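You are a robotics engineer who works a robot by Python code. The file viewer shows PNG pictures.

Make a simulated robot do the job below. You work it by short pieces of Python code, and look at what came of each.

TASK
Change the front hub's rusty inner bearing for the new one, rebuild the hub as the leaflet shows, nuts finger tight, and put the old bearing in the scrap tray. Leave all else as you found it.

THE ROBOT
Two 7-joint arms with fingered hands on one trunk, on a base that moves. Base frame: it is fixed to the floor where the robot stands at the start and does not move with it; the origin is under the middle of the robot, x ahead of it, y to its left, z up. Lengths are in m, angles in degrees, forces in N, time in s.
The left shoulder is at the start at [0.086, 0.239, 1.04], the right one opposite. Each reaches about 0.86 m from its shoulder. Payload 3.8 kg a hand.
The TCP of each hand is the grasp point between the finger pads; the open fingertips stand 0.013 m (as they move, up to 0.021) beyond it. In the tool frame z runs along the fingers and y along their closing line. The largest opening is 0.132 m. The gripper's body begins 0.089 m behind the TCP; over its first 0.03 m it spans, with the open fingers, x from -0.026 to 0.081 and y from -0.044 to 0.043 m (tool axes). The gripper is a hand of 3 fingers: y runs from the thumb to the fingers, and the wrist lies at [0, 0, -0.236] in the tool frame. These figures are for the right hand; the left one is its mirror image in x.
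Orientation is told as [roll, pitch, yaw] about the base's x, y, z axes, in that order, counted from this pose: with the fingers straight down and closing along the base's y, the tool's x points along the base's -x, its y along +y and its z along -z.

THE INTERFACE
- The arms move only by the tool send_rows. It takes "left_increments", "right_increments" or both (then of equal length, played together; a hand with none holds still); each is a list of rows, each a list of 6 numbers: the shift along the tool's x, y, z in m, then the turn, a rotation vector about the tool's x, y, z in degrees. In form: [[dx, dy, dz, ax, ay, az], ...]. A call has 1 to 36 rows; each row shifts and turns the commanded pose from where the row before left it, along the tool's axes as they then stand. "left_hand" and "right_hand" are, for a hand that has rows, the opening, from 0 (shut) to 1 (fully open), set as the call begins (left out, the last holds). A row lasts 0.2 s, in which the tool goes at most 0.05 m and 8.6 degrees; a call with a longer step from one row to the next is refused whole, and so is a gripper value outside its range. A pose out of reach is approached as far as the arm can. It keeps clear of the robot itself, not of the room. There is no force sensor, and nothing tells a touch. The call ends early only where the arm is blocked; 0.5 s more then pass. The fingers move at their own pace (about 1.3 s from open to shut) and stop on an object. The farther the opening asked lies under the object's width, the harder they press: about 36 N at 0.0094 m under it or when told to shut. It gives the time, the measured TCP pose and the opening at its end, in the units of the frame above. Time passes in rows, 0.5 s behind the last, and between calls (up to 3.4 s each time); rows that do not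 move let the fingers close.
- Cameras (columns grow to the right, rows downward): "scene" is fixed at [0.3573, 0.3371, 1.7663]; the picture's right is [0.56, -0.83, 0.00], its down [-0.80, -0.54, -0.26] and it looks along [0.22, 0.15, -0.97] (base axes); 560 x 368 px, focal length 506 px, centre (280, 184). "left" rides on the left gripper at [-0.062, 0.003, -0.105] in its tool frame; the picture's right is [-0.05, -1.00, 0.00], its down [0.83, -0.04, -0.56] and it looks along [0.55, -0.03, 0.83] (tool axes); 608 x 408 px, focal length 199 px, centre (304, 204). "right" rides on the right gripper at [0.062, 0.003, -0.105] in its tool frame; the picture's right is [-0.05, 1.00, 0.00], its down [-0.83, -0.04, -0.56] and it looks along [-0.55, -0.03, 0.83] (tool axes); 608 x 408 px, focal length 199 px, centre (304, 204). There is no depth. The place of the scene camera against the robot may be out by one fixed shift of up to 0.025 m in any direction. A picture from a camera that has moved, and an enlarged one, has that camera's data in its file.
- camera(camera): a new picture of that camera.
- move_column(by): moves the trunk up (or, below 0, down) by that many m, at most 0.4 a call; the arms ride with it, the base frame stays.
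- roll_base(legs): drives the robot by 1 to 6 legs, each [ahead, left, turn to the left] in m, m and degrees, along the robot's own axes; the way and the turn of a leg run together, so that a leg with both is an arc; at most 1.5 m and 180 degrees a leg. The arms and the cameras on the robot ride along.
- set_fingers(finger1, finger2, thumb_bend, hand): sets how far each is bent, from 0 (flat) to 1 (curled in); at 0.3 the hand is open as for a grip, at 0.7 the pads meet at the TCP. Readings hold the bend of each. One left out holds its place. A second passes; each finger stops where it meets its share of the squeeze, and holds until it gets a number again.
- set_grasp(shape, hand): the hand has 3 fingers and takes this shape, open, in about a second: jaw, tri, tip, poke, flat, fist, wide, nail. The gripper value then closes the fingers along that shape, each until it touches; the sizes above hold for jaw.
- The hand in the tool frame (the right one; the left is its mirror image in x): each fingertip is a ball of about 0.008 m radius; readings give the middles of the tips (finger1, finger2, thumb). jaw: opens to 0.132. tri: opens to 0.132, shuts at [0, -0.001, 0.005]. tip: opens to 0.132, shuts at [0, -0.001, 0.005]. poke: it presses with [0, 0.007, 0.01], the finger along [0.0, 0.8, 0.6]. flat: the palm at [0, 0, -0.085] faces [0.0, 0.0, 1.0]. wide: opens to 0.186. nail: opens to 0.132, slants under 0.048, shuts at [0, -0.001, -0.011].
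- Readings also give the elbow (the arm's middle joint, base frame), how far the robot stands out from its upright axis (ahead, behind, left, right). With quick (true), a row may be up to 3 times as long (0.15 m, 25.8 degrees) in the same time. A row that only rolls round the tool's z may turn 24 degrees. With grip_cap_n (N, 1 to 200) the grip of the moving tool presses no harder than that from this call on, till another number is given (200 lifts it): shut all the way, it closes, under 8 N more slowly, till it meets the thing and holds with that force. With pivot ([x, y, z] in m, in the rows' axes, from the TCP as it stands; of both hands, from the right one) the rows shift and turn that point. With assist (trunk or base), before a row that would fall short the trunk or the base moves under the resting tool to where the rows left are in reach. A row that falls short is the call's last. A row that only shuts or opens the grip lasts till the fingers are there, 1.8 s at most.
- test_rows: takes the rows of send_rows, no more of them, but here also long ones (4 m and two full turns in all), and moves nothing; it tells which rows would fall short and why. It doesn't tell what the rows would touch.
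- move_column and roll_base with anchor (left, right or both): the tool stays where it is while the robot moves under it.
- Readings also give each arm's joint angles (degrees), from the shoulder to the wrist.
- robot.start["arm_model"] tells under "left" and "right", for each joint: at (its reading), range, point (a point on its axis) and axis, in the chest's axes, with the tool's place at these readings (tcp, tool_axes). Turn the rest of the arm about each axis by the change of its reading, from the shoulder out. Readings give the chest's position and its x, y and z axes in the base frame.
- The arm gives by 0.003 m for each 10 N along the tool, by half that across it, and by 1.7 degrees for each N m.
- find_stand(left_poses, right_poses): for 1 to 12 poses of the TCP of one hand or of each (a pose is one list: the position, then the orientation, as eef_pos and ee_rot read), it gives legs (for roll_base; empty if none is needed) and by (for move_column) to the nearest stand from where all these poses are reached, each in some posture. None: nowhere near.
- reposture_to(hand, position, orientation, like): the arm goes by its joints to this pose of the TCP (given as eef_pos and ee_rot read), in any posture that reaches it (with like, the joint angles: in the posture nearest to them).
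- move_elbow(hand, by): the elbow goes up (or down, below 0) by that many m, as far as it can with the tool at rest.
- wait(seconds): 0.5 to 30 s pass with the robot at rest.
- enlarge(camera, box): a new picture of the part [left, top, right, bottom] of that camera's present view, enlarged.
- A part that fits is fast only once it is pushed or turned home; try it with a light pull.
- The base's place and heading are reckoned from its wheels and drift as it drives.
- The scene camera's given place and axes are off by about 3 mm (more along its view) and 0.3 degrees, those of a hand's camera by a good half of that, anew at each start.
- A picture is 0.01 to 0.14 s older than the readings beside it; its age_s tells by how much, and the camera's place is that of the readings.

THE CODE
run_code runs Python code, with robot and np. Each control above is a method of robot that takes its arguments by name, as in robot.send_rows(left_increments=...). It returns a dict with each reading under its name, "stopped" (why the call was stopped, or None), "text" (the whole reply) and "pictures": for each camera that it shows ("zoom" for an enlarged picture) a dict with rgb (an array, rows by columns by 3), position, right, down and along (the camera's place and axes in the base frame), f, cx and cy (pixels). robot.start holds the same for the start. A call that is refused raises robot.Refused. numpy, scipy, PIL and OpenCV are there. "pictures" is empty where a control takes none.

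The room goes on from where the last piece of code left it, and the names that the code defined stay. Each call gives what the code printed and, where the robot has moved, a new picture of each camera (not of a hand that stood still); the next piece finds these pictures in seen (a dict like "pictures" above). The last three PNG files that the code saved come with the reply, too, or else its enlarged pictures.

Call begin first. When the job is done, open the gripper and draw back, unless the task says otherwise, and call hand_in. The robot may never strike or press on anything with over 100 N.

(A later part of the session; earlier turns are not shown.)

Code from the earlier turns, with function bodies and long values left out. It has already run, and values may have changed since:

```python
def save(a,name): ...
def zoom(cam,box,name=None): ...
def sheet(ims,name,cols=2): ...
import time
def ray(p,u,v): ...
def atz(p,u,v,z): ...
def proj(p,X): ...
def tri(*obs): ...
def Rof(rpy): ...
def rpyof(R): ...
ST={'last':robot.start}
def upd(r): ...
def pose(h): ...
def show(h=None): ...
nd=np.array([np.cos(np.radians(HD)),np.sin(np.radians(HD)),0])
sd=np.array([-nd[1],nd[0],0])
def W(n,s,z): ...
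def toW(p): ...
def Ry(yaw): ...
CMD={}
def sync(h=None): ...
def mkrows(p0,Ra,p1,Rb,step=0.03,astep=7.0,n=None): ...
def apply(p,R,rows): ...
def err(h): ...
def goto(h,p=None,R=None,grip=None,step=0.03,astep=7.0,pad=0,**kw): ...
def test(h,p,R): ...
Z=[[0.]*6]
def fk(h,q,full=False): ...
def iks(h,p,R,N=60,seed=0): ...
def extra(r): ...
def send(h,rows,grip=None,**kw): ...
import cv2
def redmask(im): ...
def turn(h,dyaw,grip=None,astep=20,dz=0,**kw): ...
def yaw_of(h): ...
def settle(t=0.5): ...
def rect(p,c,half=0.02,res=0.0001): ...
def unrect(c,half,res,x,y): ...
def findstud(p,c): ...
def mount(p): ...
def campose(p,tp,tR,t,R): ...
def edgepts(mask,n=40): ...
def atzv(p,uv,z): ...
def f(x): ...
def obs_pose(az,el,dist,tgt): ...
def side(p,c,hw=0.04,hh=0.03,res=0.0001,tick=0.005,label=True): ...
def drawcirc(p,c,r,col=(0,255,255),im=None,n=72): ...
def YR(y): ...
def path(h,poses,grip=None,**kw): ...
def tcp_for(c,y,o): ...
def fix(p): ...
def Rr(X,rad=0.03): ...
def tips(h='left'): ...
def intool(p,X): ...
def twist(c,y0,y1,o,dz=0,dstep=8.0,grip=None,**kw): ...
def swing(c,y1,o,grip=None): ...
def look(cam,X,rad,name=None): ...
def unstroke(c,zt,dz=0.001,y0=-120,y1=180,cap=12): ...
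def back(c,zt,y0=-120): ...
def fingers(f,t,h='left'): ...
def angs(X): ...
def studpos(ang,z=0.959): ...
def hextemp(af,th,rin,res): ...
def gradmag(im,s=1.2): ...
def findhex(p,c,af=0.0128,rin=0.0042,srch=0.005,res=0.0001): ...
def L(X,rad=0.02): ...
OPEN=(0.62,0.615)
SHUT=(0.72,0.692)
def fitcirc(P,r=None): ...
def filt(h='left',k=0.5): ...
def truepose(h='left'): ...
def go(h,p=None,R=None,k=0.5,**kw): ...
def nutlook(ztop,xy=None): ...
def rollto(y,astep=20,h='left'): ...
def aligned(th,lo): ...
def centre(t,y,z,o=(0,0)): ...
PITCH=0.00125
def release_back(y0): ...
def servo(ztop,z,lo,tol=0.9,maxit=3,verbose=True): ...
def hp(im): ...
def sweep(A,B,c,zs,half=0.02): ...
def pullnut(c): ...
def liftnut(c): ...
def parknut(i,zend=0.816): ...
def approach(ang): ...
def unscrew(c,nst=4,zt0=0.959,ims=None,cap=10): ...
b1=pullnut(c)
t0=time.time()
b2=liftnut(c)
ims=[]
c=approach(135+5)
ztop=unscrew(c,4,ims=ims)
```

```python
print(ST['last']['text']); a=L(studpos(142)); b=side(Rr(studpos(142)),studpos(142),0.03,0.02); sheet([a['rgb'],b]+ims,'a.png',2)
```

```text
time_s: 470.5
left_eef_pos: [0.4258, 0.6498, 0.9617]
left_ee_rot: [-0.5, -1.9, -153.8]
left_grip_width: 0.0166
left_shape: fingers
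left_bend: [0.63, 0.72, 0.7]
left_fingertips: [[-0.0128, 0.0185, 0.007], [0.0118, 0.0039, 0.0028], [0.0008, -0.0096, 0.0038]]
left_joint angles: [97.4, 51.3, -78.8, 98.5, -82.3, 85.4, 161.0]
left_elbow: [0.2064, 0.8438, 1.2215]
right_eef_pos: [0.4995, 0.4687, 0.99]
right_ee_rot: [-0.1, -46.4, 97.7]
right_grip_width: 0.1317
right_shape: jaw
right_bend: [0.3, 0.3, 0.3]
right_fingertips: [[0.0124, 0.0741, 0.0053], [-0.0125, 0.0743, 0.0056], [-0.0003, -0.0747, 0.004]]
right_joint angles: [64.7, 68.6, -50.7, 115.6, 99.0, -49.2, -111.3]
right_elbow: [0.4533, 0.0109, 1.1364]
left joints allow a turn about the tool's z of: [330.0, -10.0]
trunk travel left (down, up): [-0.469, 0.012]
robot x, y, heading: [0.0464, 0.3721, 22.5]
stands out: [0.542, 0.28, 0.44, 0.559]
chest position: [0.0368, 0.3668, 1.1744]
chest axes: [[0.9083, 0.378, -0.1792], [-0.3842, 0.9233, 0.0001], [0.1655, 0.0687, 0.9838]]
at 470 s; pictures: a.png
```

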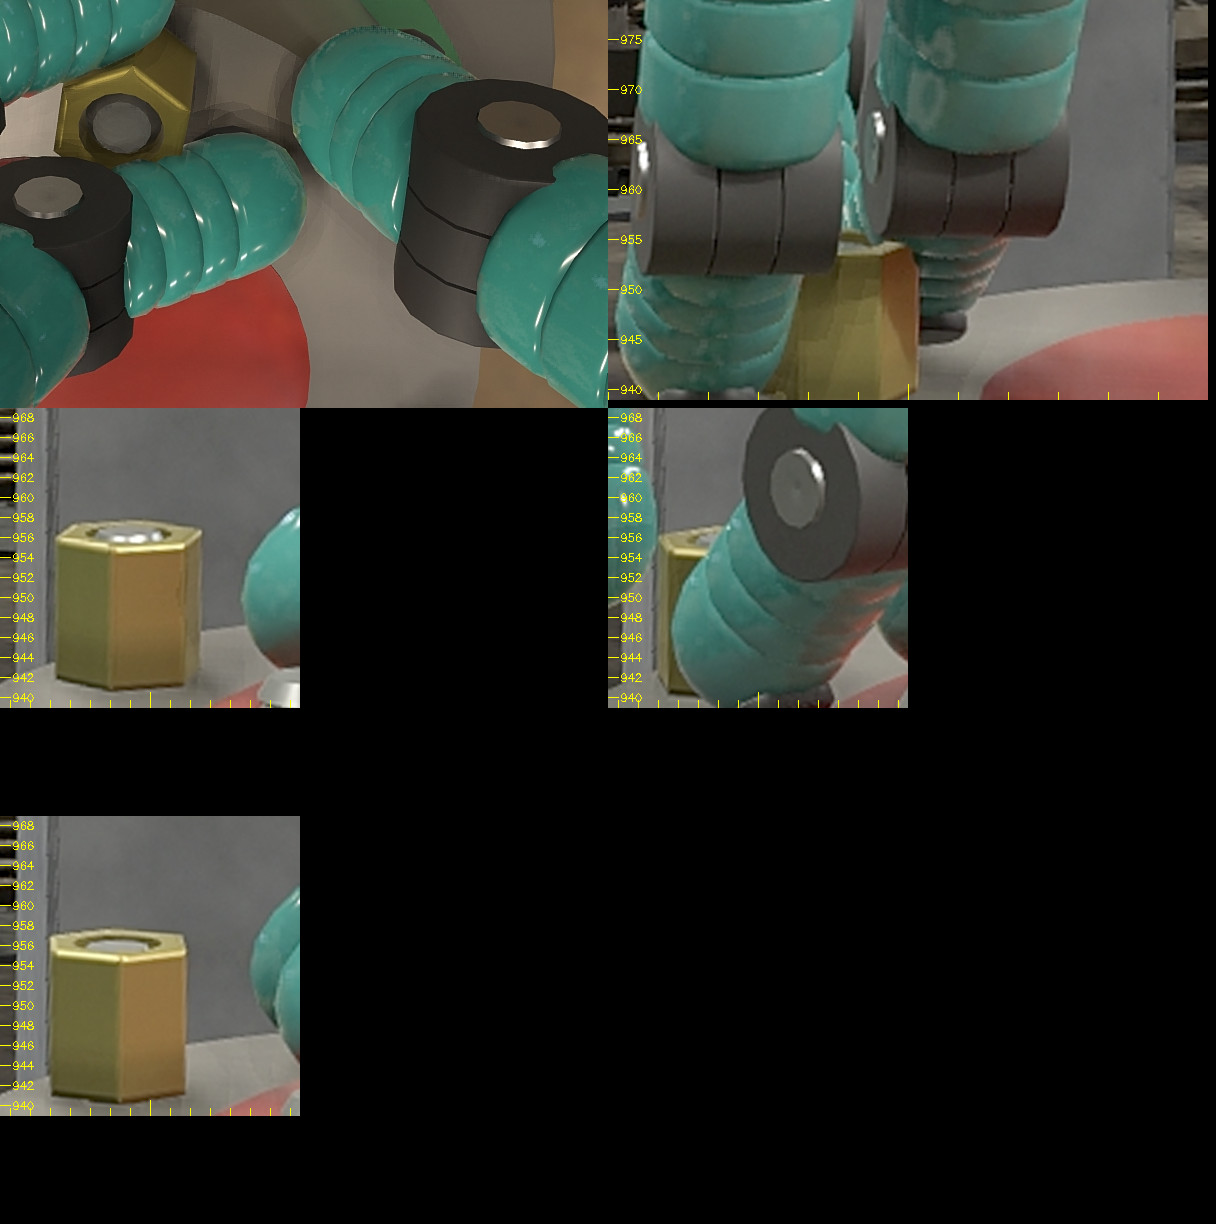

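```python
fingers(0.60,0.60); settle(); print(pose('left')[0],ST['last']['left_ee_rot'],tips().ravel()); sync('left')
goto('left',CMD['left'][0]+[0,0,0.02],step=0.005); settle(); sync('left'); print(pose('left')[0],ST['last']['left_ee_rot'])
c=studpos(143); go('left',c+[0,0,0.02],YR(175)); 
obs=[]
for y in (175,55,-65):
    rollto(y,23.9); filt(); X,t,th,sc,im,a=nutlook(0.96,c); obs.append((a,*proj(a,X))); print(y,t,th,sc,angs(X),err('left'))
Xn,rs=tri(*obs); print(toW(Xn),angs(Xn),rs); save(a['rgb'],'a.png')
```

```text
[0.4346 0.6571 0.9613] [0.1, 0.0, -152.5] [-11.5  24.8   5.1  11.2  25.7   5.7  -0.2 -25.4   4.5]
[0.434  0.6575 0.9791] [-0.2, -0.1, -152.6]
175 [-2.2786  4.2287 18.9729] 26.0 1.6379637718200684 (149.1, 45.14) (array([ 0.1682, -0.1039,  0.025 ]), array([0.0476, 0.0152, 0.05  ]))
55 [ 6.1343 -0.177  19.1438] 6.0 1.8974063396453857 (149.45, 44.63) (array([0.5341, 0.6481, 0.1125]), array([-0.0714, -0.0228, -0.05  ]))
-65 [-2.7922 -5.4471 18.3374] 36.0 1.538065791130066 (150.89, 46.63) (array([-0.933 , -0.476 , -0.4937]), array([ 0.0012, -0.0451, -0.1   ]))
[-0.0393  0.0228  0.9605] (149.89, 45.46) [0.0005, 0.001, 0.0013]
at 479 s; pictures: scene, left, a.png
```

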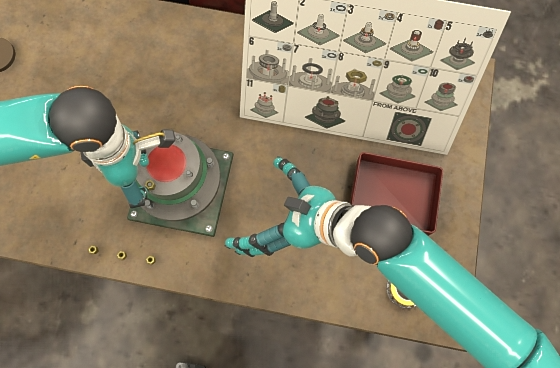

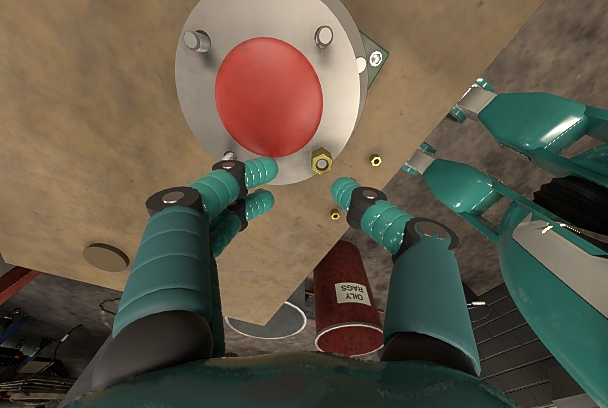

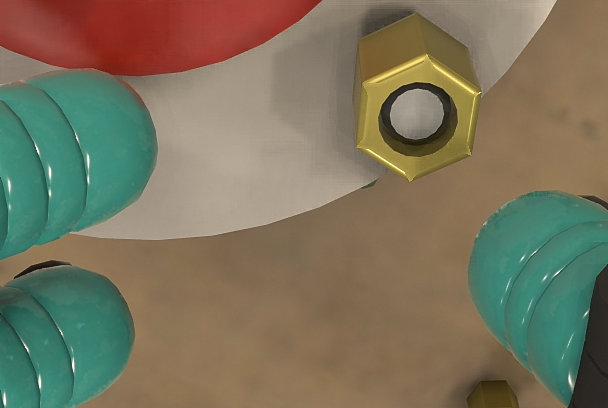

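```python
X,th,sc,im=findhex(a,studpos(162,0.96),srch=0.008); print(angs(X),th,sc)
c=X.copy(); go('left',c+[0,0,0.018]); obs=[]
for y in (-65,55,175):
    rollto(y,23.9); filt(); X,t,th,sc,im,a=nutlook(0.96,c); obs.append((a,*proj(a,X))); print(y,t,th,sc,angs(X),err('left'))
Xn,rs=tri(*obs); print(toW(Xn),angs(Xn),rs); save(a['rgb'],'a.png')
```

```text
(162.83, 44.43) 22.0 3.3000295162200928
-65 [ 1.2225 -0.6602 18.0625] 24.0 3.4652702808380127 (162.41, 45.37) (array([0.0799, 0.0322, 0.075 ]), array([-0.035, -0.013,  0.05 ]))
55 [ 0.1864  0.5353 19.0549] 24.0 3.4672486782073975 (163.7, 44.23) (array([ 0.2899, -0.2839,  0.6875]), array([-0.0875, -0.0937,  0.1001]))
175 [ 0.1465 -0.7959 19.0765] 24.0 3.107468366622925 (162.81, 43.7) (array([ 0.145 , -0.192 ,  0.2437]), array([-0.0366,  0.0728, -0.    ]))
[-0.0425  0.013   0.9615] (163.01, 44.41) [0.0004, 0.0004, 0.0]
at 483 s; pictures: scene, left, a.png
```

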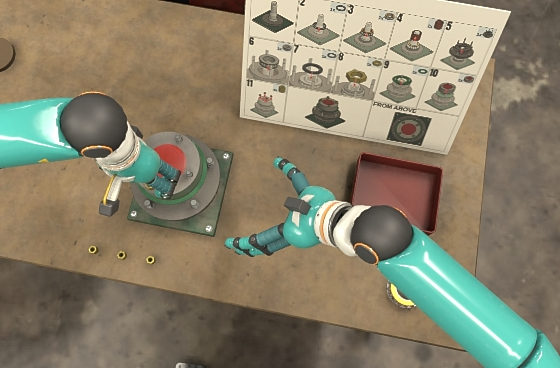

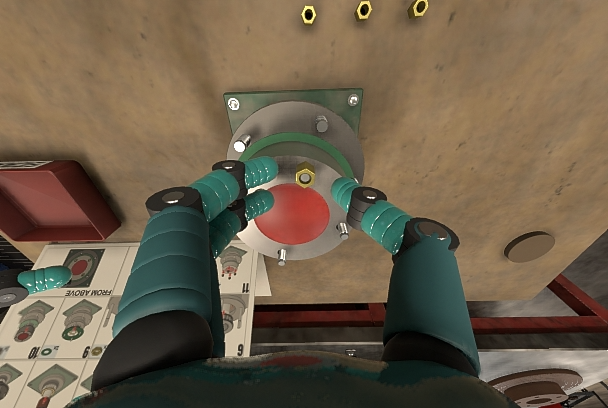

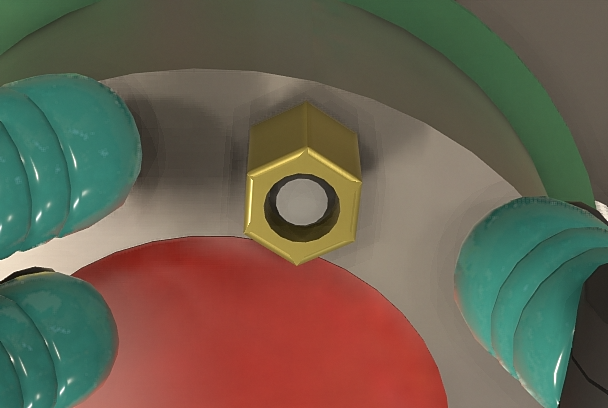

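```python
c=Xn.copy(); rollto(-126,23.9); filt(); fingers(*OPEN); go('left',[c[0],c[1],0.961],step=0.006); send('left',Z,grip_cap_n=20)
X,th,a=servo(0.960,0.961,-150,tol=0.8,maxit=3)
fingers(*SHUT); y0=yaw_of('left'); ims=[L(X)['rgb'][54:354,154:454]]; print(tips().ravel())
b=[side(Rr(c),c+[0,0,-0.005],0.015,0.015,0.0001,0.002)]
for k in range(1,5):
    rollto(y0+60*k,10); ims.append(L(X)['rgb'][54:354,154:454]); print(tips().ravel(),err('left')[0])
    if min(tips()[:2,1])<0: break
sheet(ims+b,'a.png',3)
```

```text
t [ 0.1 -0.1  1.7] th 24.0 sc 2.9 (162.53, 44.85) yaw -126 -> -126
[-12.    5.3   2.3  12.   11.    5.1   0.4 -11.1   3.8]
[-12.1   3.4   3.3  11.6   6.4   5.8   0.2 -12.8   3.4] [-0.1043  0.483  -0.35  ]
[-11.8   4.2   2.2  11.4   5.2   6.    0.5 -13.7   3. ] [-1.5043 -0.017  -1.05  ]
[-12.2   5.2   2.4  11.4   5.2   6.    0.1 -13.    4.4] [ 1.6957 -0.117   0.65  ]
[-11.8   5.1   3.3  11.7  -4.4   2.3   0.1 -11.3   4.1] [-0.0043  1.483  -1.15  ]
at 497 s; pictures: scene, left, a.png
```

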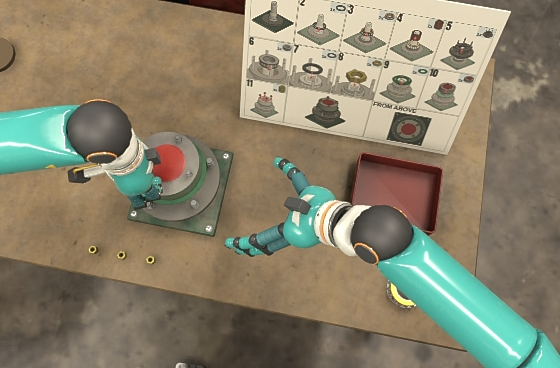

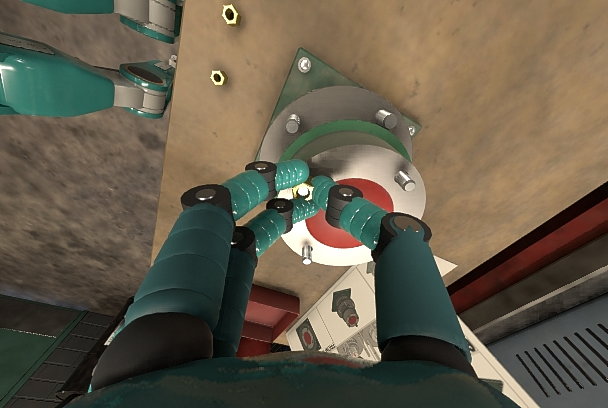

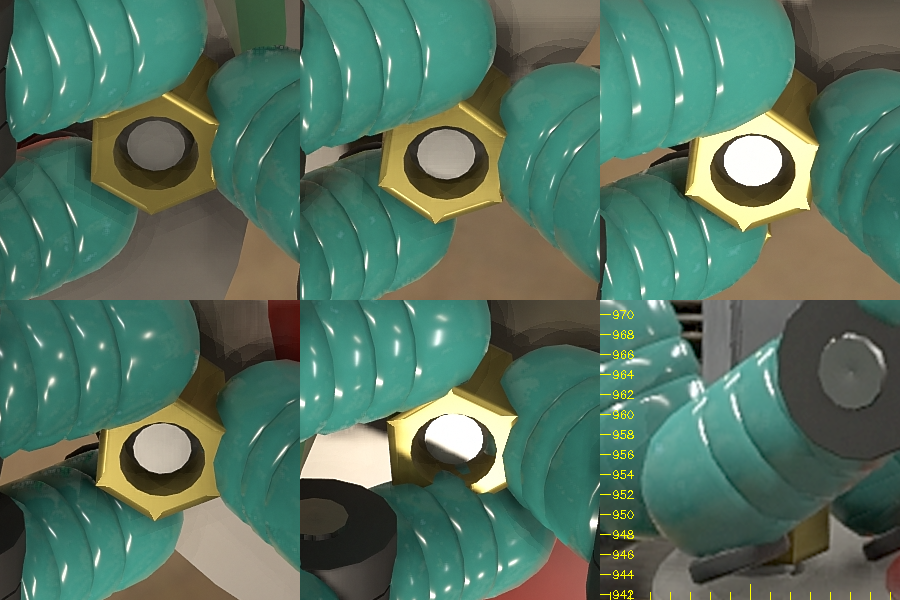

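```python
def stroke(ztop,z,dirn=1,span=180,lo=-150,cap=None,chunks=2):
    X,th,a=servo(ztop,z,lo,tol=1.0,maxit=2); y0=yaw_of('left'); fingers(*SHUT); t1=tips()[:,1]
    for k in range(chunks):
        rollto(y0+dirn*span*(k+1)/chunks,15)
        if min(tips()[:2,1])<0: break
    print('y0',round(y0),'turned',round(yaw_of('left')-y0),t1,tips()[:,1],err('left')[0].round(1)); return X,yaw_of('left')-y0
def sidenut(c): return side(Rr(c),c+[0,0,-0.005],0.015,0.015,0.0001,0.002)
send('left',Z,grip_cap_n=12)
ztop=0.9609; ims=[]
for k in range(4):
    release_back(-110); ims.append(sidenut(c))
    c,d=stroke(ztop,max(0.961,ztop-0.0005),lo=-140); ztop=min(0.9628,ztop+PITCH*d/360)
release_back(60); X,th,a=servo(ztop,0.9655,35,maxit=2); ims.append(sidenut(c)); sheet(ims,'a.png',5)
```

```text
t [0.6 0.4 1.1] th 22.0 sc 2.8 (161.78, 44.22) yaw -110 -> -128
   t [-0.2  0.5  0.9] th 24.0 sc 2.9 (162.37, 44.11) yaw -128 -> -128
y0 -128 turned 180 [  6.6  18.4 -11.8] [  6.3  25.2 -10.2] [0.5 1.4 0.3]
   t [-0.2 -1.2 -0.4] th 26.0 sc 2.9 (161.9, 44.79) yaw -110 -> -124
   t [-0.6  1.   0.2] th 26.0 sc 2.8 (162.57, 44.32) yaw -124 -> -124
y0 -124 turned 180 [  6.3  21.  -11.6] [  6.2  17.6 -10.7] [-0.8 -0.6 -0.9]
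   t [-1.4 -0.2  0.2] th 30.0 sc 2.9 (164.55, 44.17) yaw -110 -> -120
   t [ 0.7 -0.5 -0.1] th 30.0 sc 2.8 (164.45, 43.99) yaw -120 -> -120
y0 -120 turned 180 [ 12.1   6.  -15.6] [  6.5   7.2 -11.4] [-2.3 -0.6 -1.7]
   t [-0.4 -0.9 -1.9] th 20.0 sc 2.9 (165.72, 46.43) yaw -110 -> -130
   t [ 0.1 -0.3 -1.5] th 20.0 sc 2.7 (164.76, 46.33) yaw -130 -> -130
y0 -130 turned 90 [  6.5  22.6 -11.3] [-2.8 23.3 -0.9] [-0.7 -1.5  0.1]
   t [-4.4  0.3 -1.4] th 54.0 sc 1.7 (160.39, 45.02) yaw 60 -> 84
Traceback (most recent call last):
  File "code47", line 13, in <module>
    release_back(60); X,th,a=servo(ztop,0.9655,35,maxit=2); ims.append(sidenut(c)); sheet(ims,'a.png',5)
                             ~~~~~^^^^^^^^^^^^^^^^^^^^^^^^
  File "code31", line 10, in servo
    if sc<2.0: raise RuntimeError('no nut seen')
               ^^^^^^^^^^^^^^^^^^^^^^^^^^^^^^^^^
RuntimeError: no nut seen
at 540 s; pictures: scene, left, 623_zoom.png, 625_zoom.png, 630_zoom.png
```

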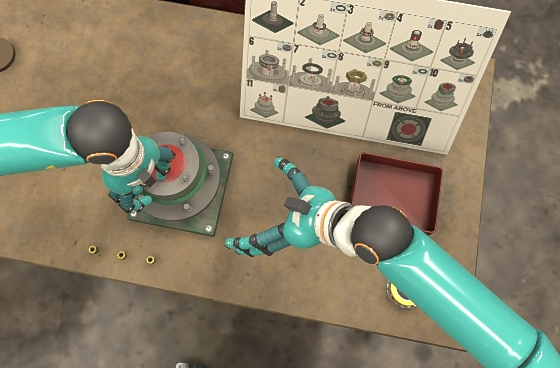

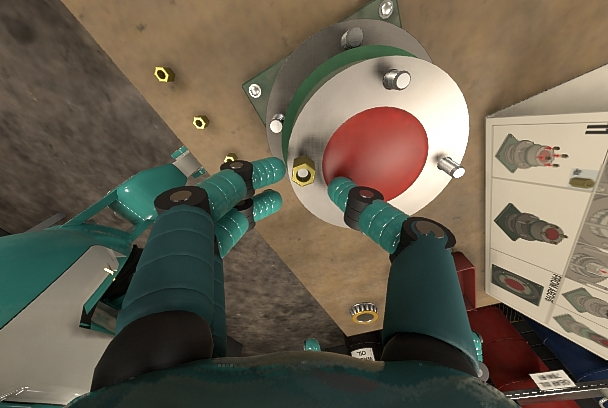

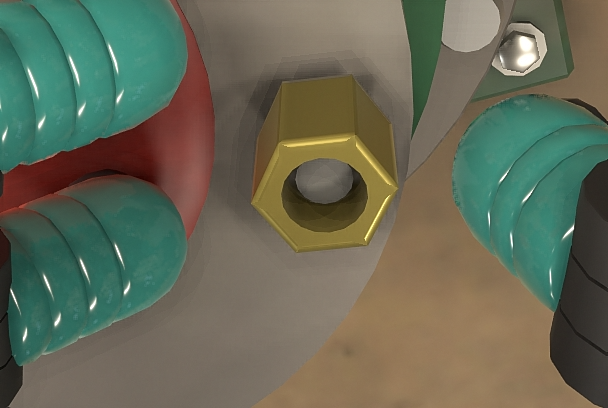

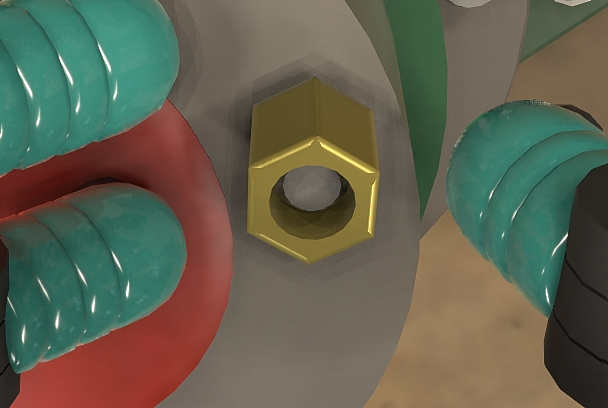

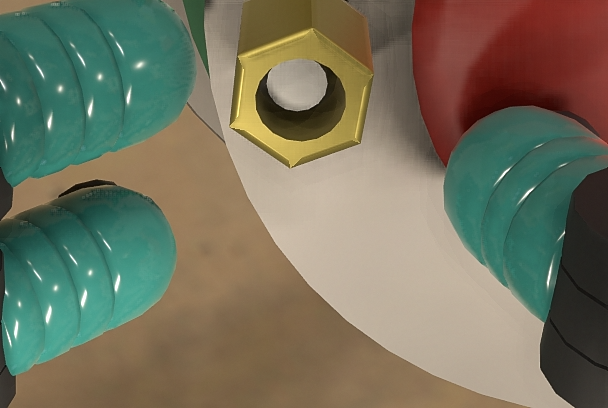

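```python
a=L(studpos(155,0.9625),0.03); X,th,sc,im=findhex(a,studpos(155,0.9625),srch=0.01); print(angs(X),th,sc); c=X.copy()
go('left',CMD['left'][0]+[0,0,0.018],step=0.006); go('left',[c[0],c[1],0.98]); rollto(-110,23.9); filt(); go('left',[c[0],c[1],0.965],step=0.006)
ims=[sidenut(c)]
c,d=stroke(0.9625,0.9645,lo=-140,span=200)
release_back(60); X,th,a=servo(0.9628,0.9655,35,maxit=2); ims.append(sidenut(c)); ims.append(cv2.resize(pullnut(c),(300,300))); sheet(ims,'a.png',3)
```

```text
(150.94, 45.18) 26.0 3.382138252258301
   t [ 0.3 -0.4  3.3] th 24.0 sc 3.1 (150.33, 44.4) yaw -110 -> -126
   t [-0.2 -0.1  0.9] th 26.0 sc 3.1 (150.57, 44.29) yaw -126 -> -126
y0 -126 turned 200 [  6.7   6.8 -12.2] [  7.3   7.1 -11.4] [-0.2  1.7  1.1]
   t [0.5 0.7 2. ] th 44.0 sc 3.2 (149.55, 45.65) yaw 60 -> 74
   t [-0.2  0.   2.2] th 44.0 sc 3.2 (149.88, 45.4) yaw 74 -> 74
[  5.3   4.3 -12.5] [  5.3   4.3 -12.5] [-0.1216 -2.0267  0.11  ]
at 555 s; pictures: scene, left, a.png
```

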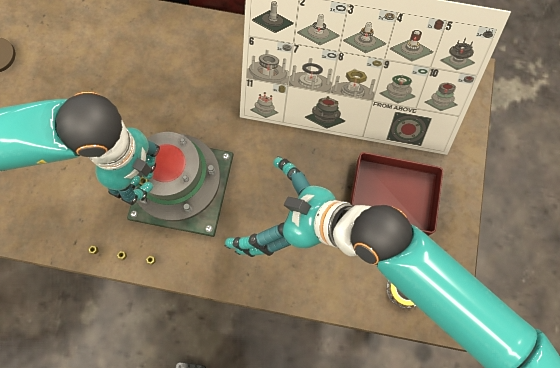

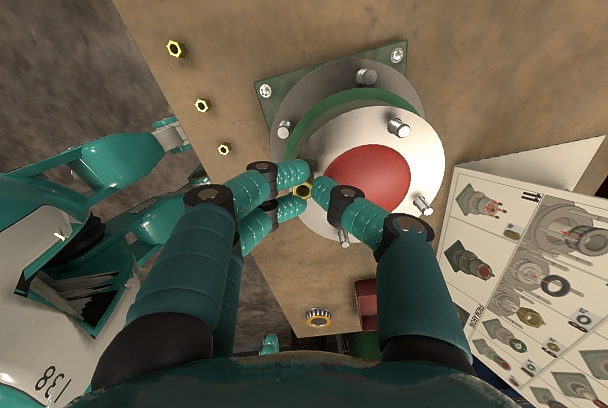

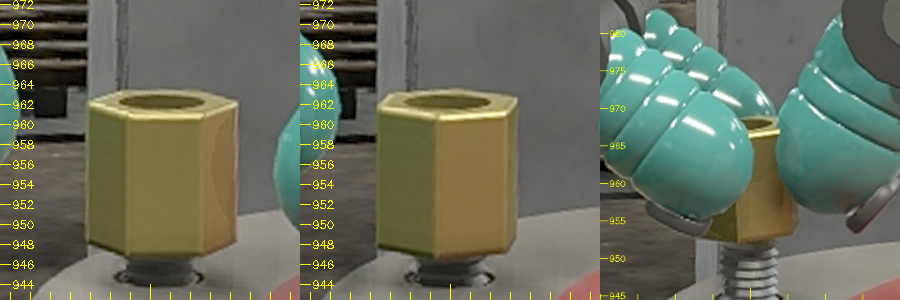

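```python
b2=liftnut(c); ims=[b2]+parknut(3,0.8168); sheet(ims,'a.png',4)
upd(robot.set_grasp(shape='jaw',hand='left')); filt()
go('left',W(0,0,1.02),YR(90)); VS=[]
for y in (90,0,-90):
    rollto(y,23.9); filt(); a=L(W(0,0,0.95),0.065); VS.append(a)
    E=edgepts(redmask(a['rgb'])[0],60); xx,rs=fitcirc(atzv(a,E,0.945)); print(y,toW([xx[0],xx[1],0])*1000,xx[2]*1000)
sheet([rect(a,W(0,0,0.945),0.07,0.00025) for a in VS[:2]],'b.png')
```

```text
[  5.3   4.3 -12.5] [ 0.3784 -0.2267  0.11  ]
[0.2691 0.7587 0.8154] [  5.3   4.3 -12.5]
[ 10.1  12.1 -15.9]
parked [-0.1491  0.1862  0.814 ] 0.0 3.836575984954834
90 [2.2825 0.2686 0.    ] 33.37096976640752
0 [ 0.2326 -0.0767  0.    ] 33.177845123936756
-90 [1.6346 1.019  0.    ] 33.366471708374526
at 574 s; pictures: scene, left, a.png, b.png
```

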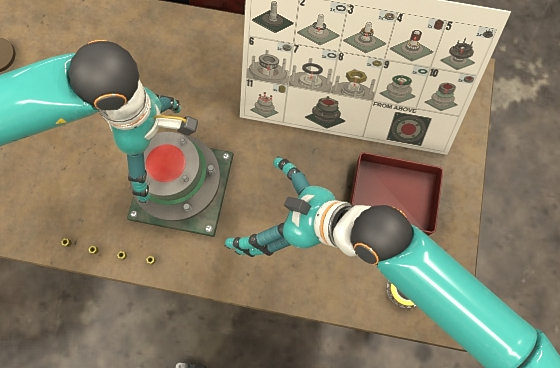

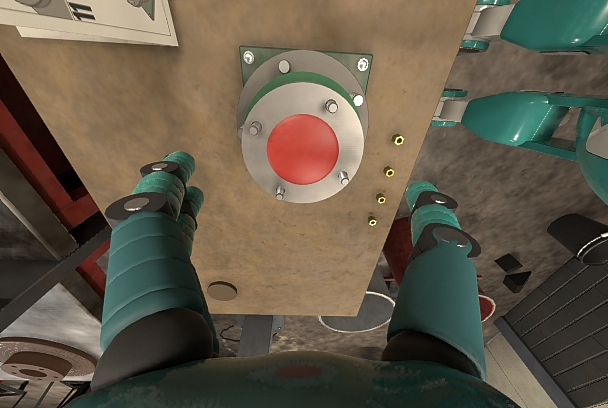

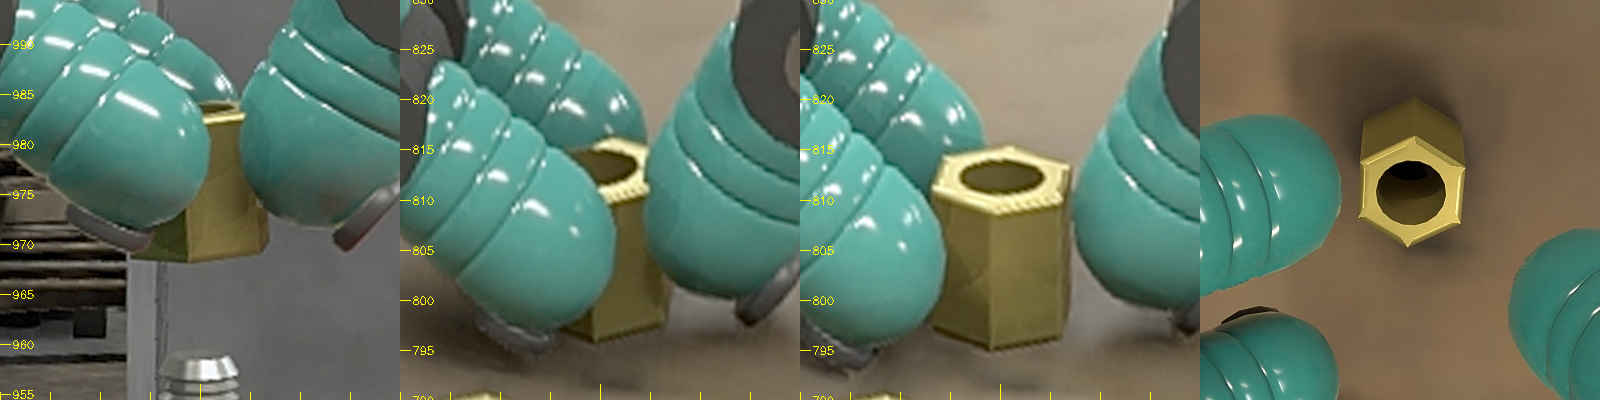

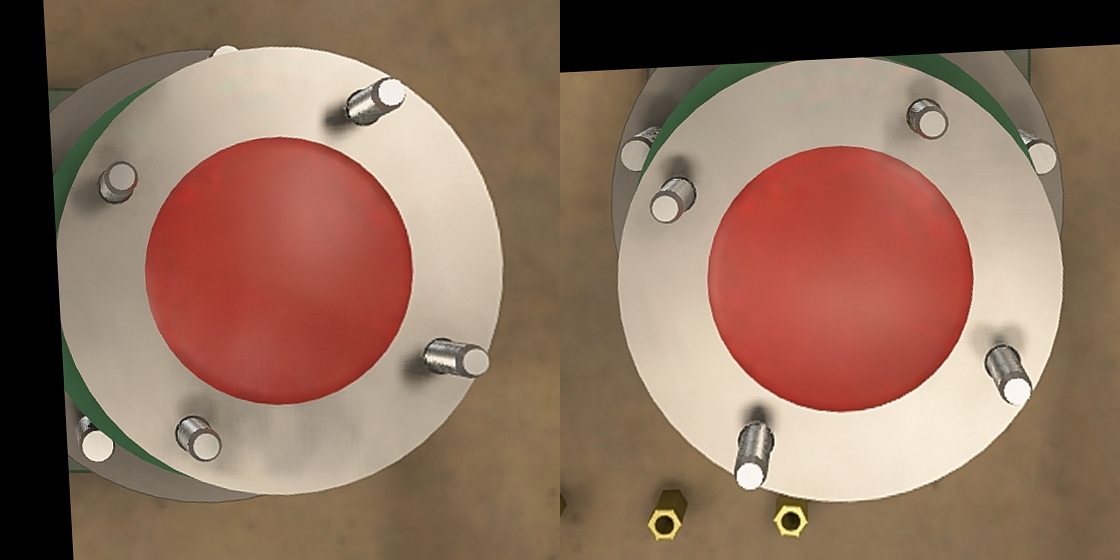

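```python
HC=W(0.0013,0.0004,0)
rollto(80,23.9); filt(); go('left',HC+[0,0,0.97],YR(80),grip=1.0,step=0.02)
go('left',HC+[0,0,0.950],step=0.008)
b0=side(Rr(HC+[0,0,0.95],0.07),HC+[0,0,0.95],0.1,0.06,0.0002,0.01); print(tips())
save(b0,'a.png')
```

```text
[[-11.8  74.1   5. ]
 [ 11.3  73.9   4.1]
 [  0.1 -74.4   3.4]]
at 578 s; pictures: scene, left, a.png
```

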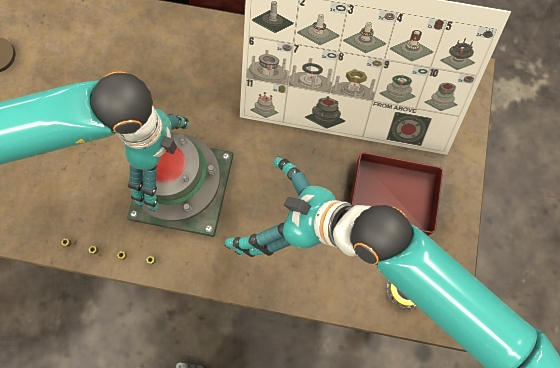

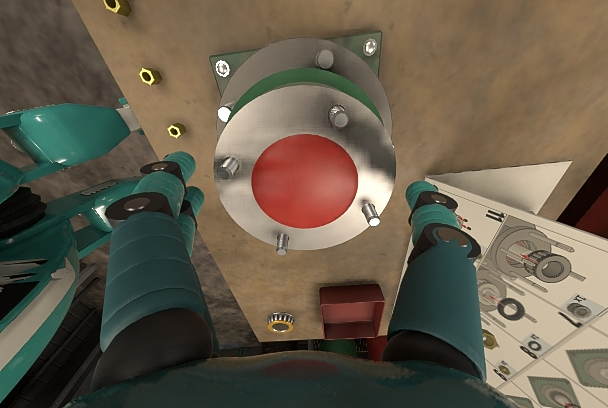

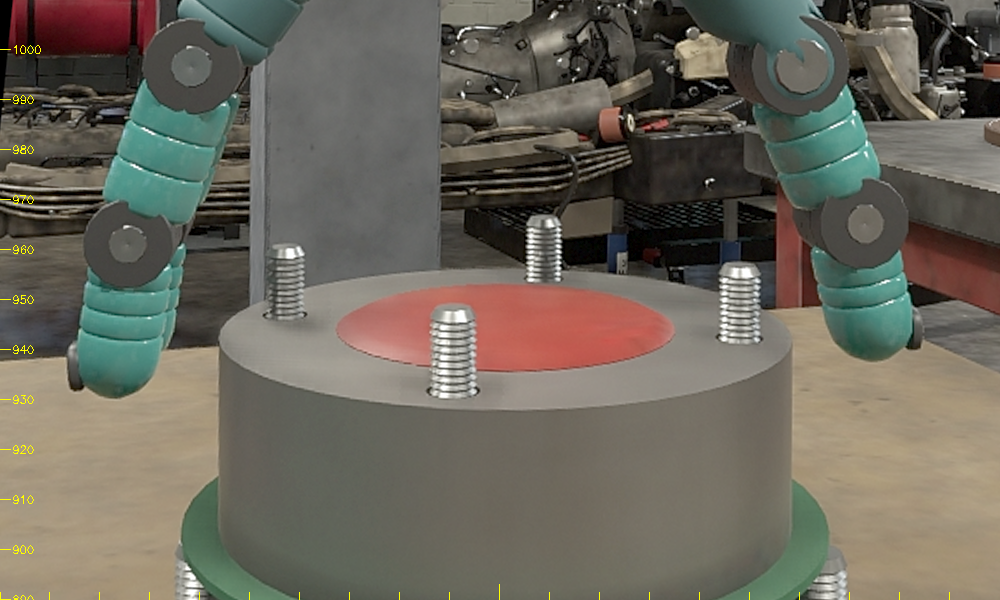

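```python
go('left',HC+[0,0,0.934],step=0.008)
r=send('left',Z,0.78,grip_cap_n=30); settle(); print(r['left_grip_width'],tips().ravel(),err('left'))
b0=side(Rr(HC+[0,0,0.93],0.07),HC+[0,0,0.935],0.1,0.05,0.00025,0.01)
goto('left',CMD['left'][0]+[0,0,0.012],step=0.003); print(ST['last']['left_grip_width'],tips().ravel(),err('left'))
b1=side(Rr(HC+[0,0,0.93],0.07),HC+[0,0,0.935],0.1,0.05,0.00025,0.01)
sheet([b0,b1],'a.png',1)
```

```text
0.1057 [-11.8  60.5   6.1  12.1  60.4   5.8   0.4 -62.1   4.1] (array([1.6765, 0.5879, 0.75  ]), array([-0.0338, -0.0205, -0.0249]))
0.1058 [-11.8  60.5   6.1  12.1  60.4   5.8  -0.3 -62.1   5. ] (array([0.9765, 1.7879, 0.75  ]), array([ 0.0637,  0.0017, -0.025 ]))
at 582 s; pictures: scene, left, a.png
```

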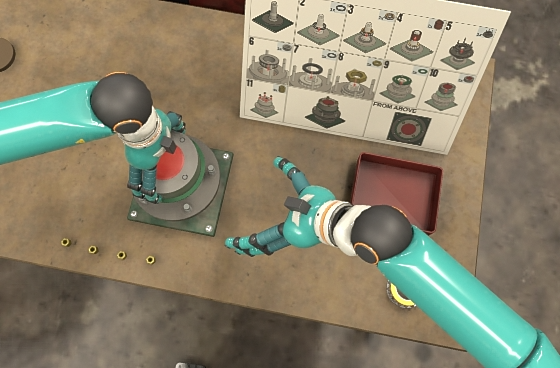

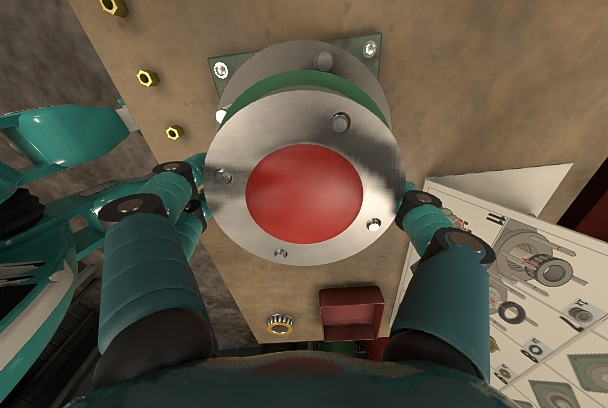

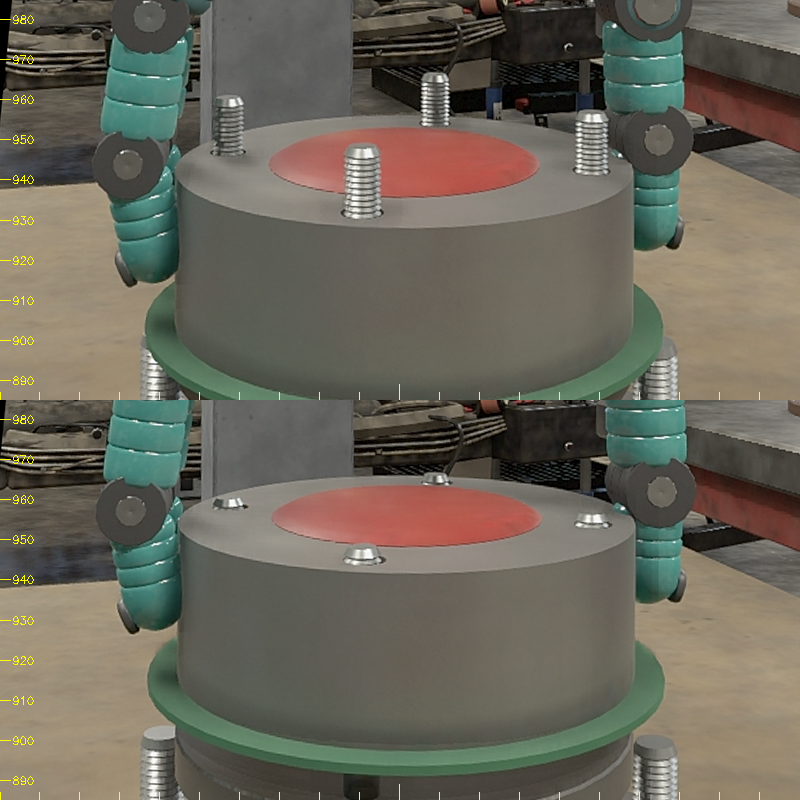

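```python
goto('left',CMD['left'][0]+[0,0,0.024],step=0.004); print(ST['last']['left_grip_width'],tips().ravel(),err('left'))
b0=side(Rr(HC+[0,0,0.93],0.07),HC+[0,0,0.94],0.1,0.05,0.00025,0.01)
settle(4)
b1=side(Rr(HC+[0,0,0.93],0.07),HC+[0,0,0.94],0.1,0.05,0.00025,0.01)
sheet([b0,b1],'a.png',1)
```

```text
0.1058 [-11.8  60.5   6.1  12.1  60.4   5.8  -0.3 -62.1   5. ] (array([ 1.4765, -0.1121,  1.85  ]), array([-0.0338, -0.0205, -0.0249]))
at 587 s; pictures: scene, left, a.png
```

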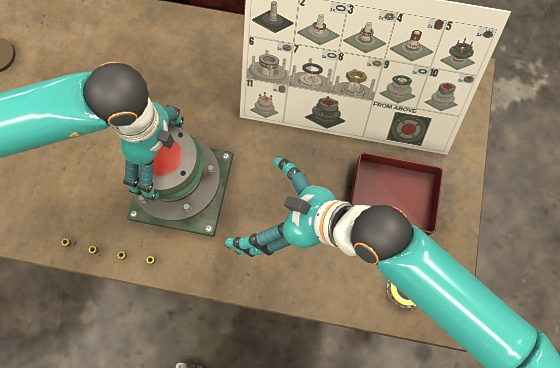

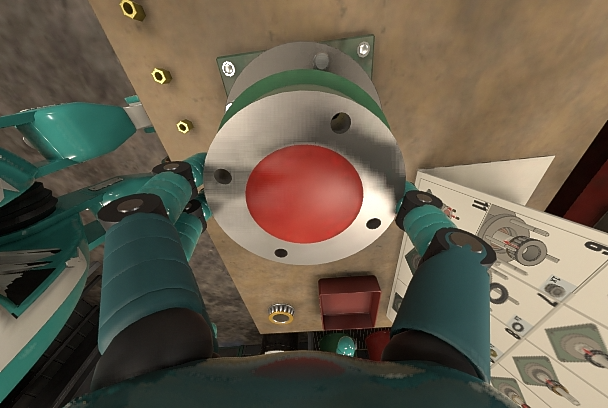

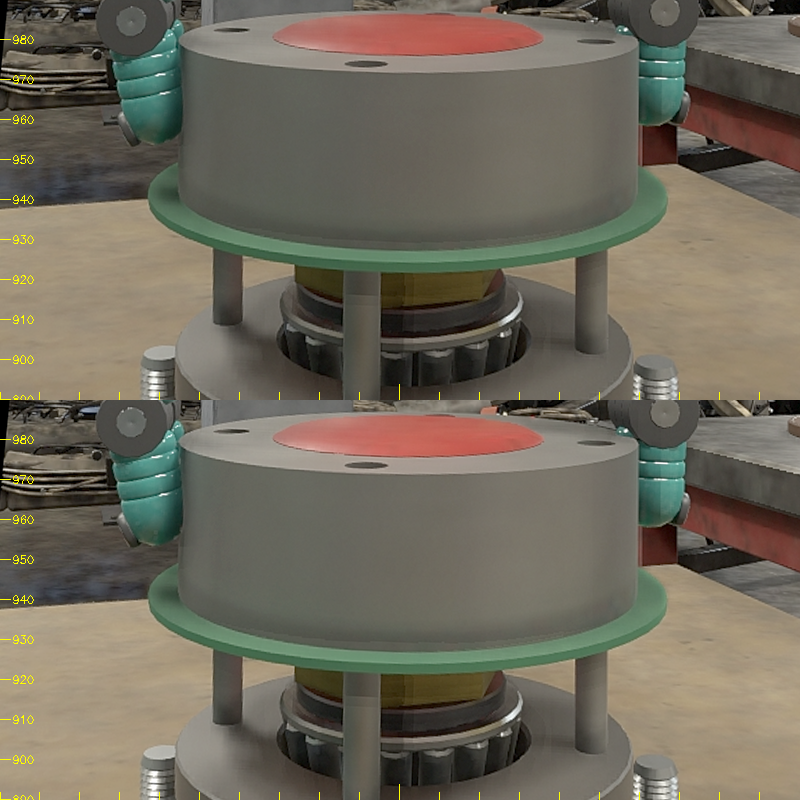

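```python
ZG=CMD['left'][0][2]-0.036
goto('left',CMD['left'][0]-[0,0,0.033],step=0.004); print(err('left'))
OBS_P,OBS_R=CMD['right']; filt('right',0.7)
th_t=np.array(ST['last']['right_fingertips'][2]); print(th_t)
rad=-(np.cos(np.radians(75))*nd+np.sin(np.radians(75))*sd)
def thumb_at(r_,z): return HC+rad*r_+[0,0,z]-OBS_R@th_t
print(test('right',thumb_at(0.066,0.921),OBS_R))
go('right',thumb_at(0.12,0.94),OBS_R); go('right',thumb_at(0.074,0.924),OBS_R,step=0.012); settle(); print(err('right'))
T=HC+rad*0.066+[0,0,0.918]
a=look('scene',T,0.05); b=Rr(T,0.03); l=L(T,0.03)
sheet([a['rgb'],b['rgb'][::-1,::-1],l['rgb']],'a.png')
```

```text
(array([ 1.6765, -1.0121,  2.45  ]), array([-0.1091, -0.1402, -0.0245]))
[-0.0003 -0.0747  0.004 ]
every row is in reach
right fingertips at the last pose, as now bent (base frame): [[0.342, 0.553, 0.911], [0.339, 0.569, 0.928], [0.488, 0.581, 0.92]]
(array([-0.326 , -0.0513, -0.0679]), array([-0.0541,  0.0275, -0.1138]))
at 593 s; pictures: scene, right, left, a.png
```

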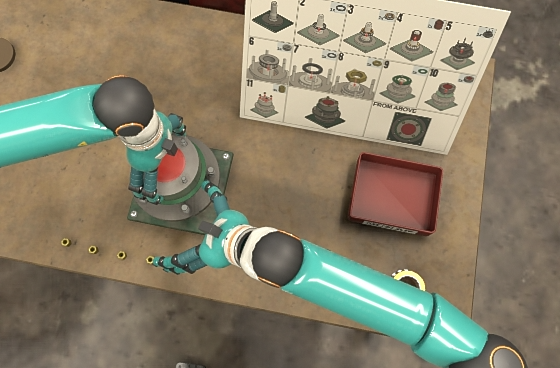

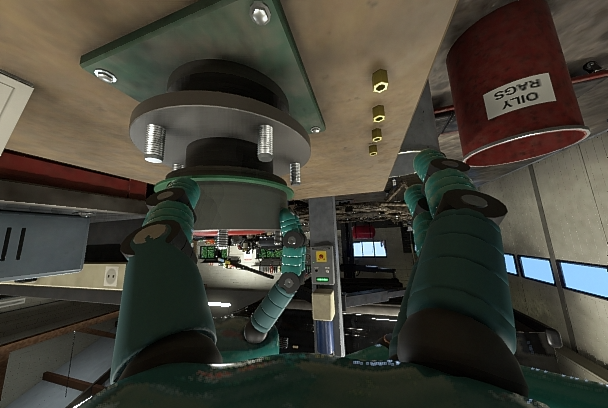

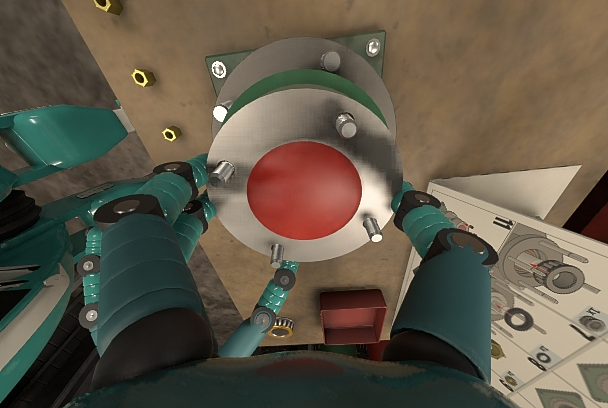

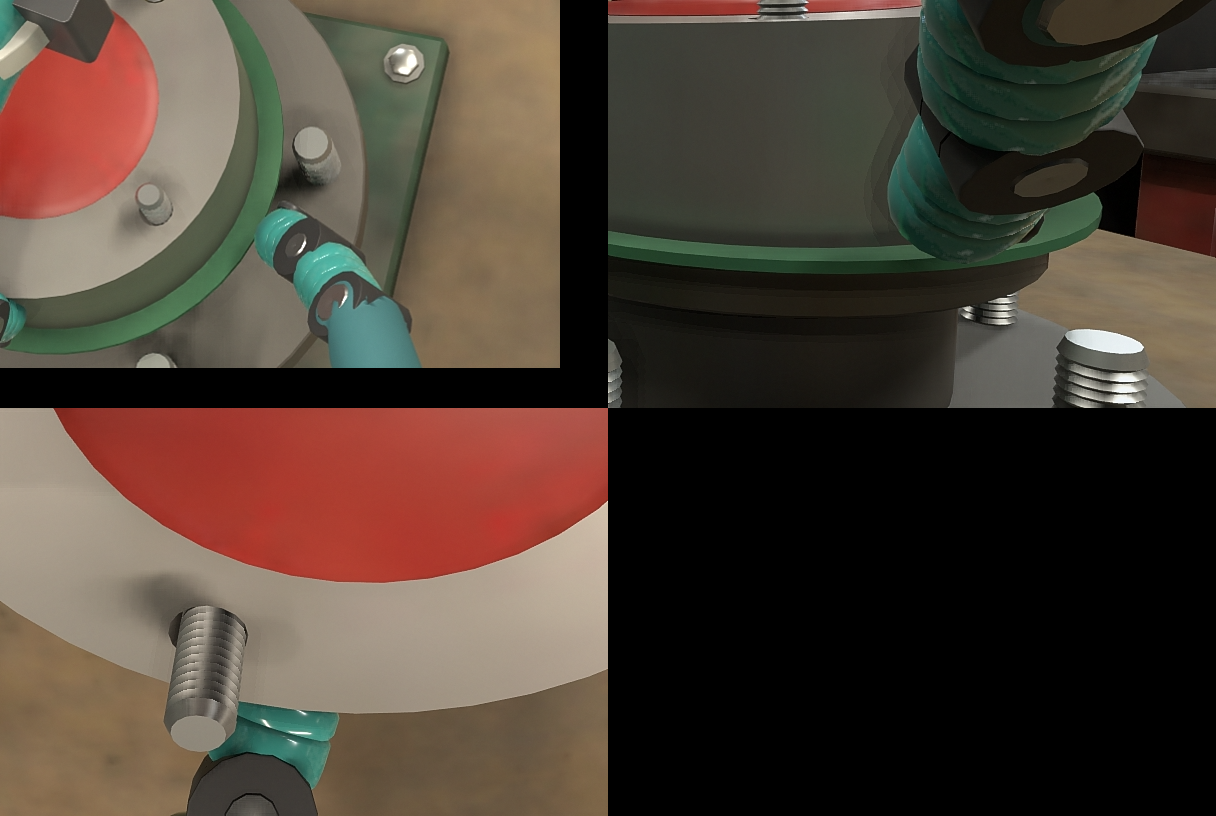

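```python
goto('right',thumb_at(0.0645,0.923),OBS_R,step=0.004); print(err('right'),tips('right')[2])
ims=[Rr(T,0.03)['rgb'][::-1,::-1]]
for k in range(3):
    goto('left',CMD['left'][0]+[0,0,0.004],step=0.002); print(err('left'),err('right'),tips('right')[2],tips().ravel())
    ims.append(Rr(T,0.03)['rgb'][::-1,::-1])
sheet(ims,'a.png')
```

```text
(array([0.0209, 0.183 , 0.0642]), array([-0.1172,  0.1235, -0.155 ])) [ -0.3 -74.7   4. ]
(array([-0.3235,  0.8879,  1.65  ]), array([-0.1535,  0.0547,  0.0747])) (array([-0.0791,  0.283 ,  0.2642]), array([-0.1082,  0.0551, -0.1275])) [ -0.3 -74.7   4. ] [-11.4  58.    5.1  11.2  57.3   5.5   0.2 -60.    4.2]
(array([ 1.9765, -0.1121,  2.45  ]), array([ 0.0637,  0.0017, -0.025 ])) (array([-0.0791,  0.183 ,  0.3642]), array([-0.1082,  0.0551, -0.1275])) [ -0.3 -74.7   4. ] [-12.2  58.4   4.8  11.2  57.3   5.5   0.2 -60.    4.2]
(array([0.5765, 1.7879, 1.85  ]), array([-0.0116, -0.118 , -0.0246])) (array([-0.0791,  0.083 ,  0.3642]), array([-0.1082,  0.0551, -0.1275])) [ -0.3 -74.7   4. ] [-12.2  58.4   4.8  11.2  57.3   5.5   0.2 -60.    4.2]
at 596 s; pictures: scene, right, left, a.png
```

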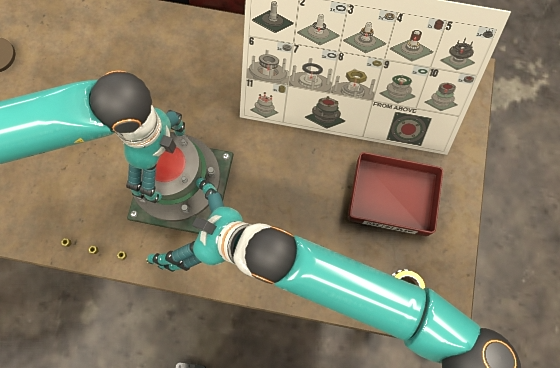

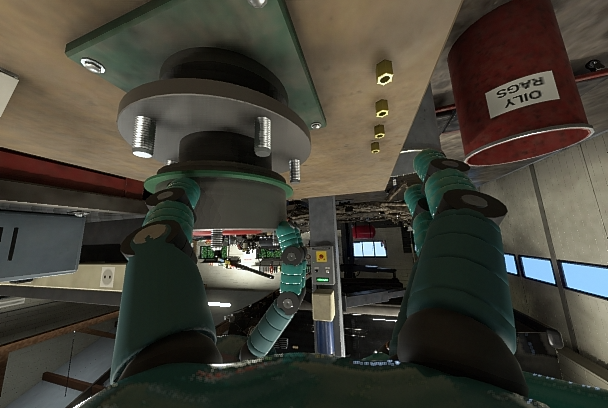

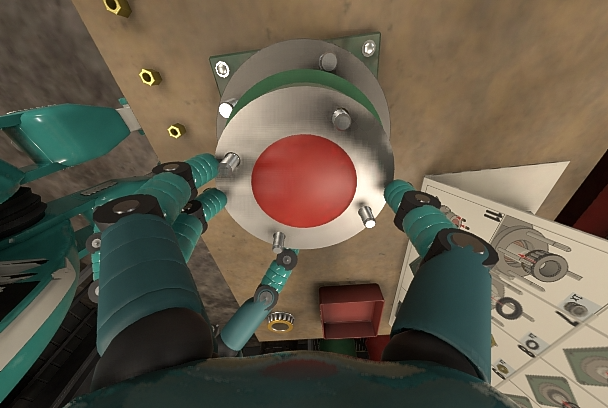

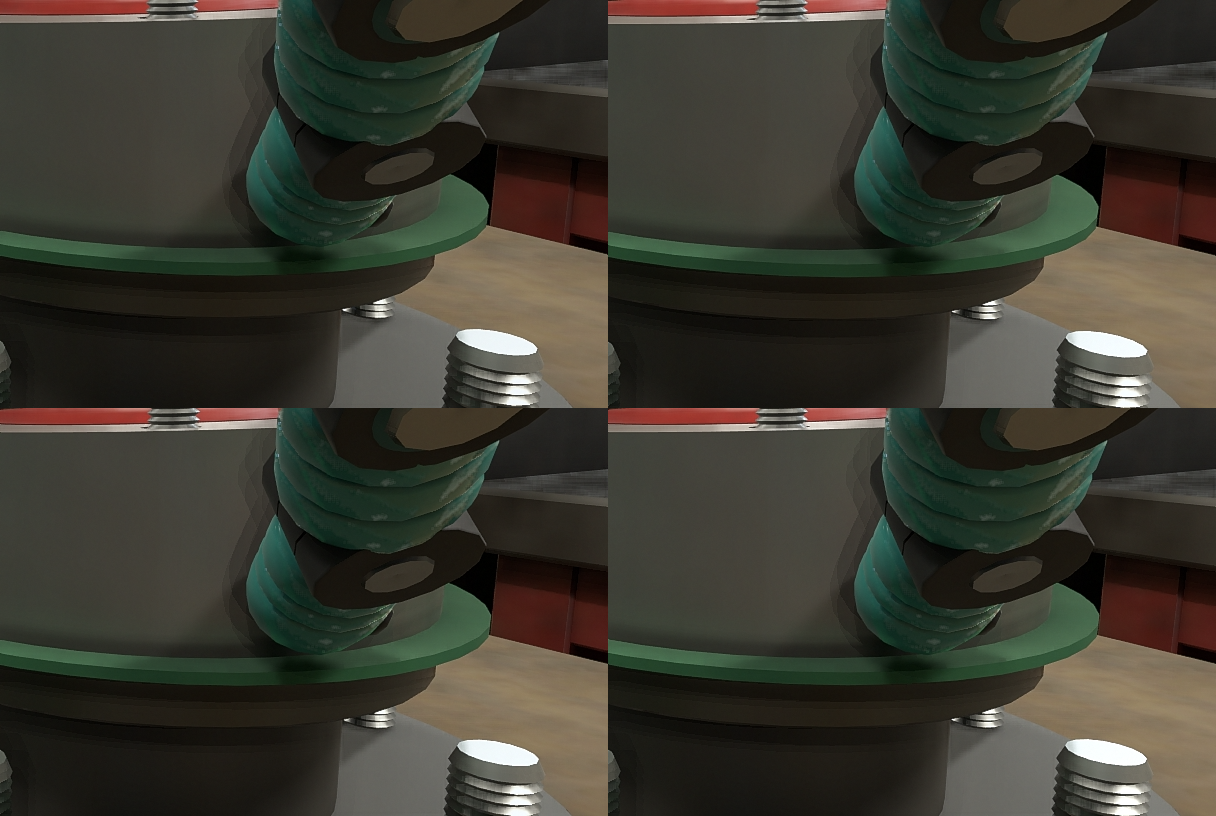

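```python
show('left'); F=HC-0.06*nd+[0,0,0.945]
b=Rr(F,0.035); a=L(HC+[0,0,0.945],0.07); s_=look('scene',HC+[0,0,0.94],0.07)
sheet([side(b,F,0.04,0.03,0.00015),a['rgb'],s_['rgb']],'a.png')
```

```text
left [0.4785, 0.6486, 0.9513] [-0.1, 0.2, 102.8] w 0.0999 j [92.6, 43.1, -71.3, 86.6, -89.7, 89.7, 53.0] el [0.2301, 0.815, 1.1885]
at 596 s; pictures: a.png
```

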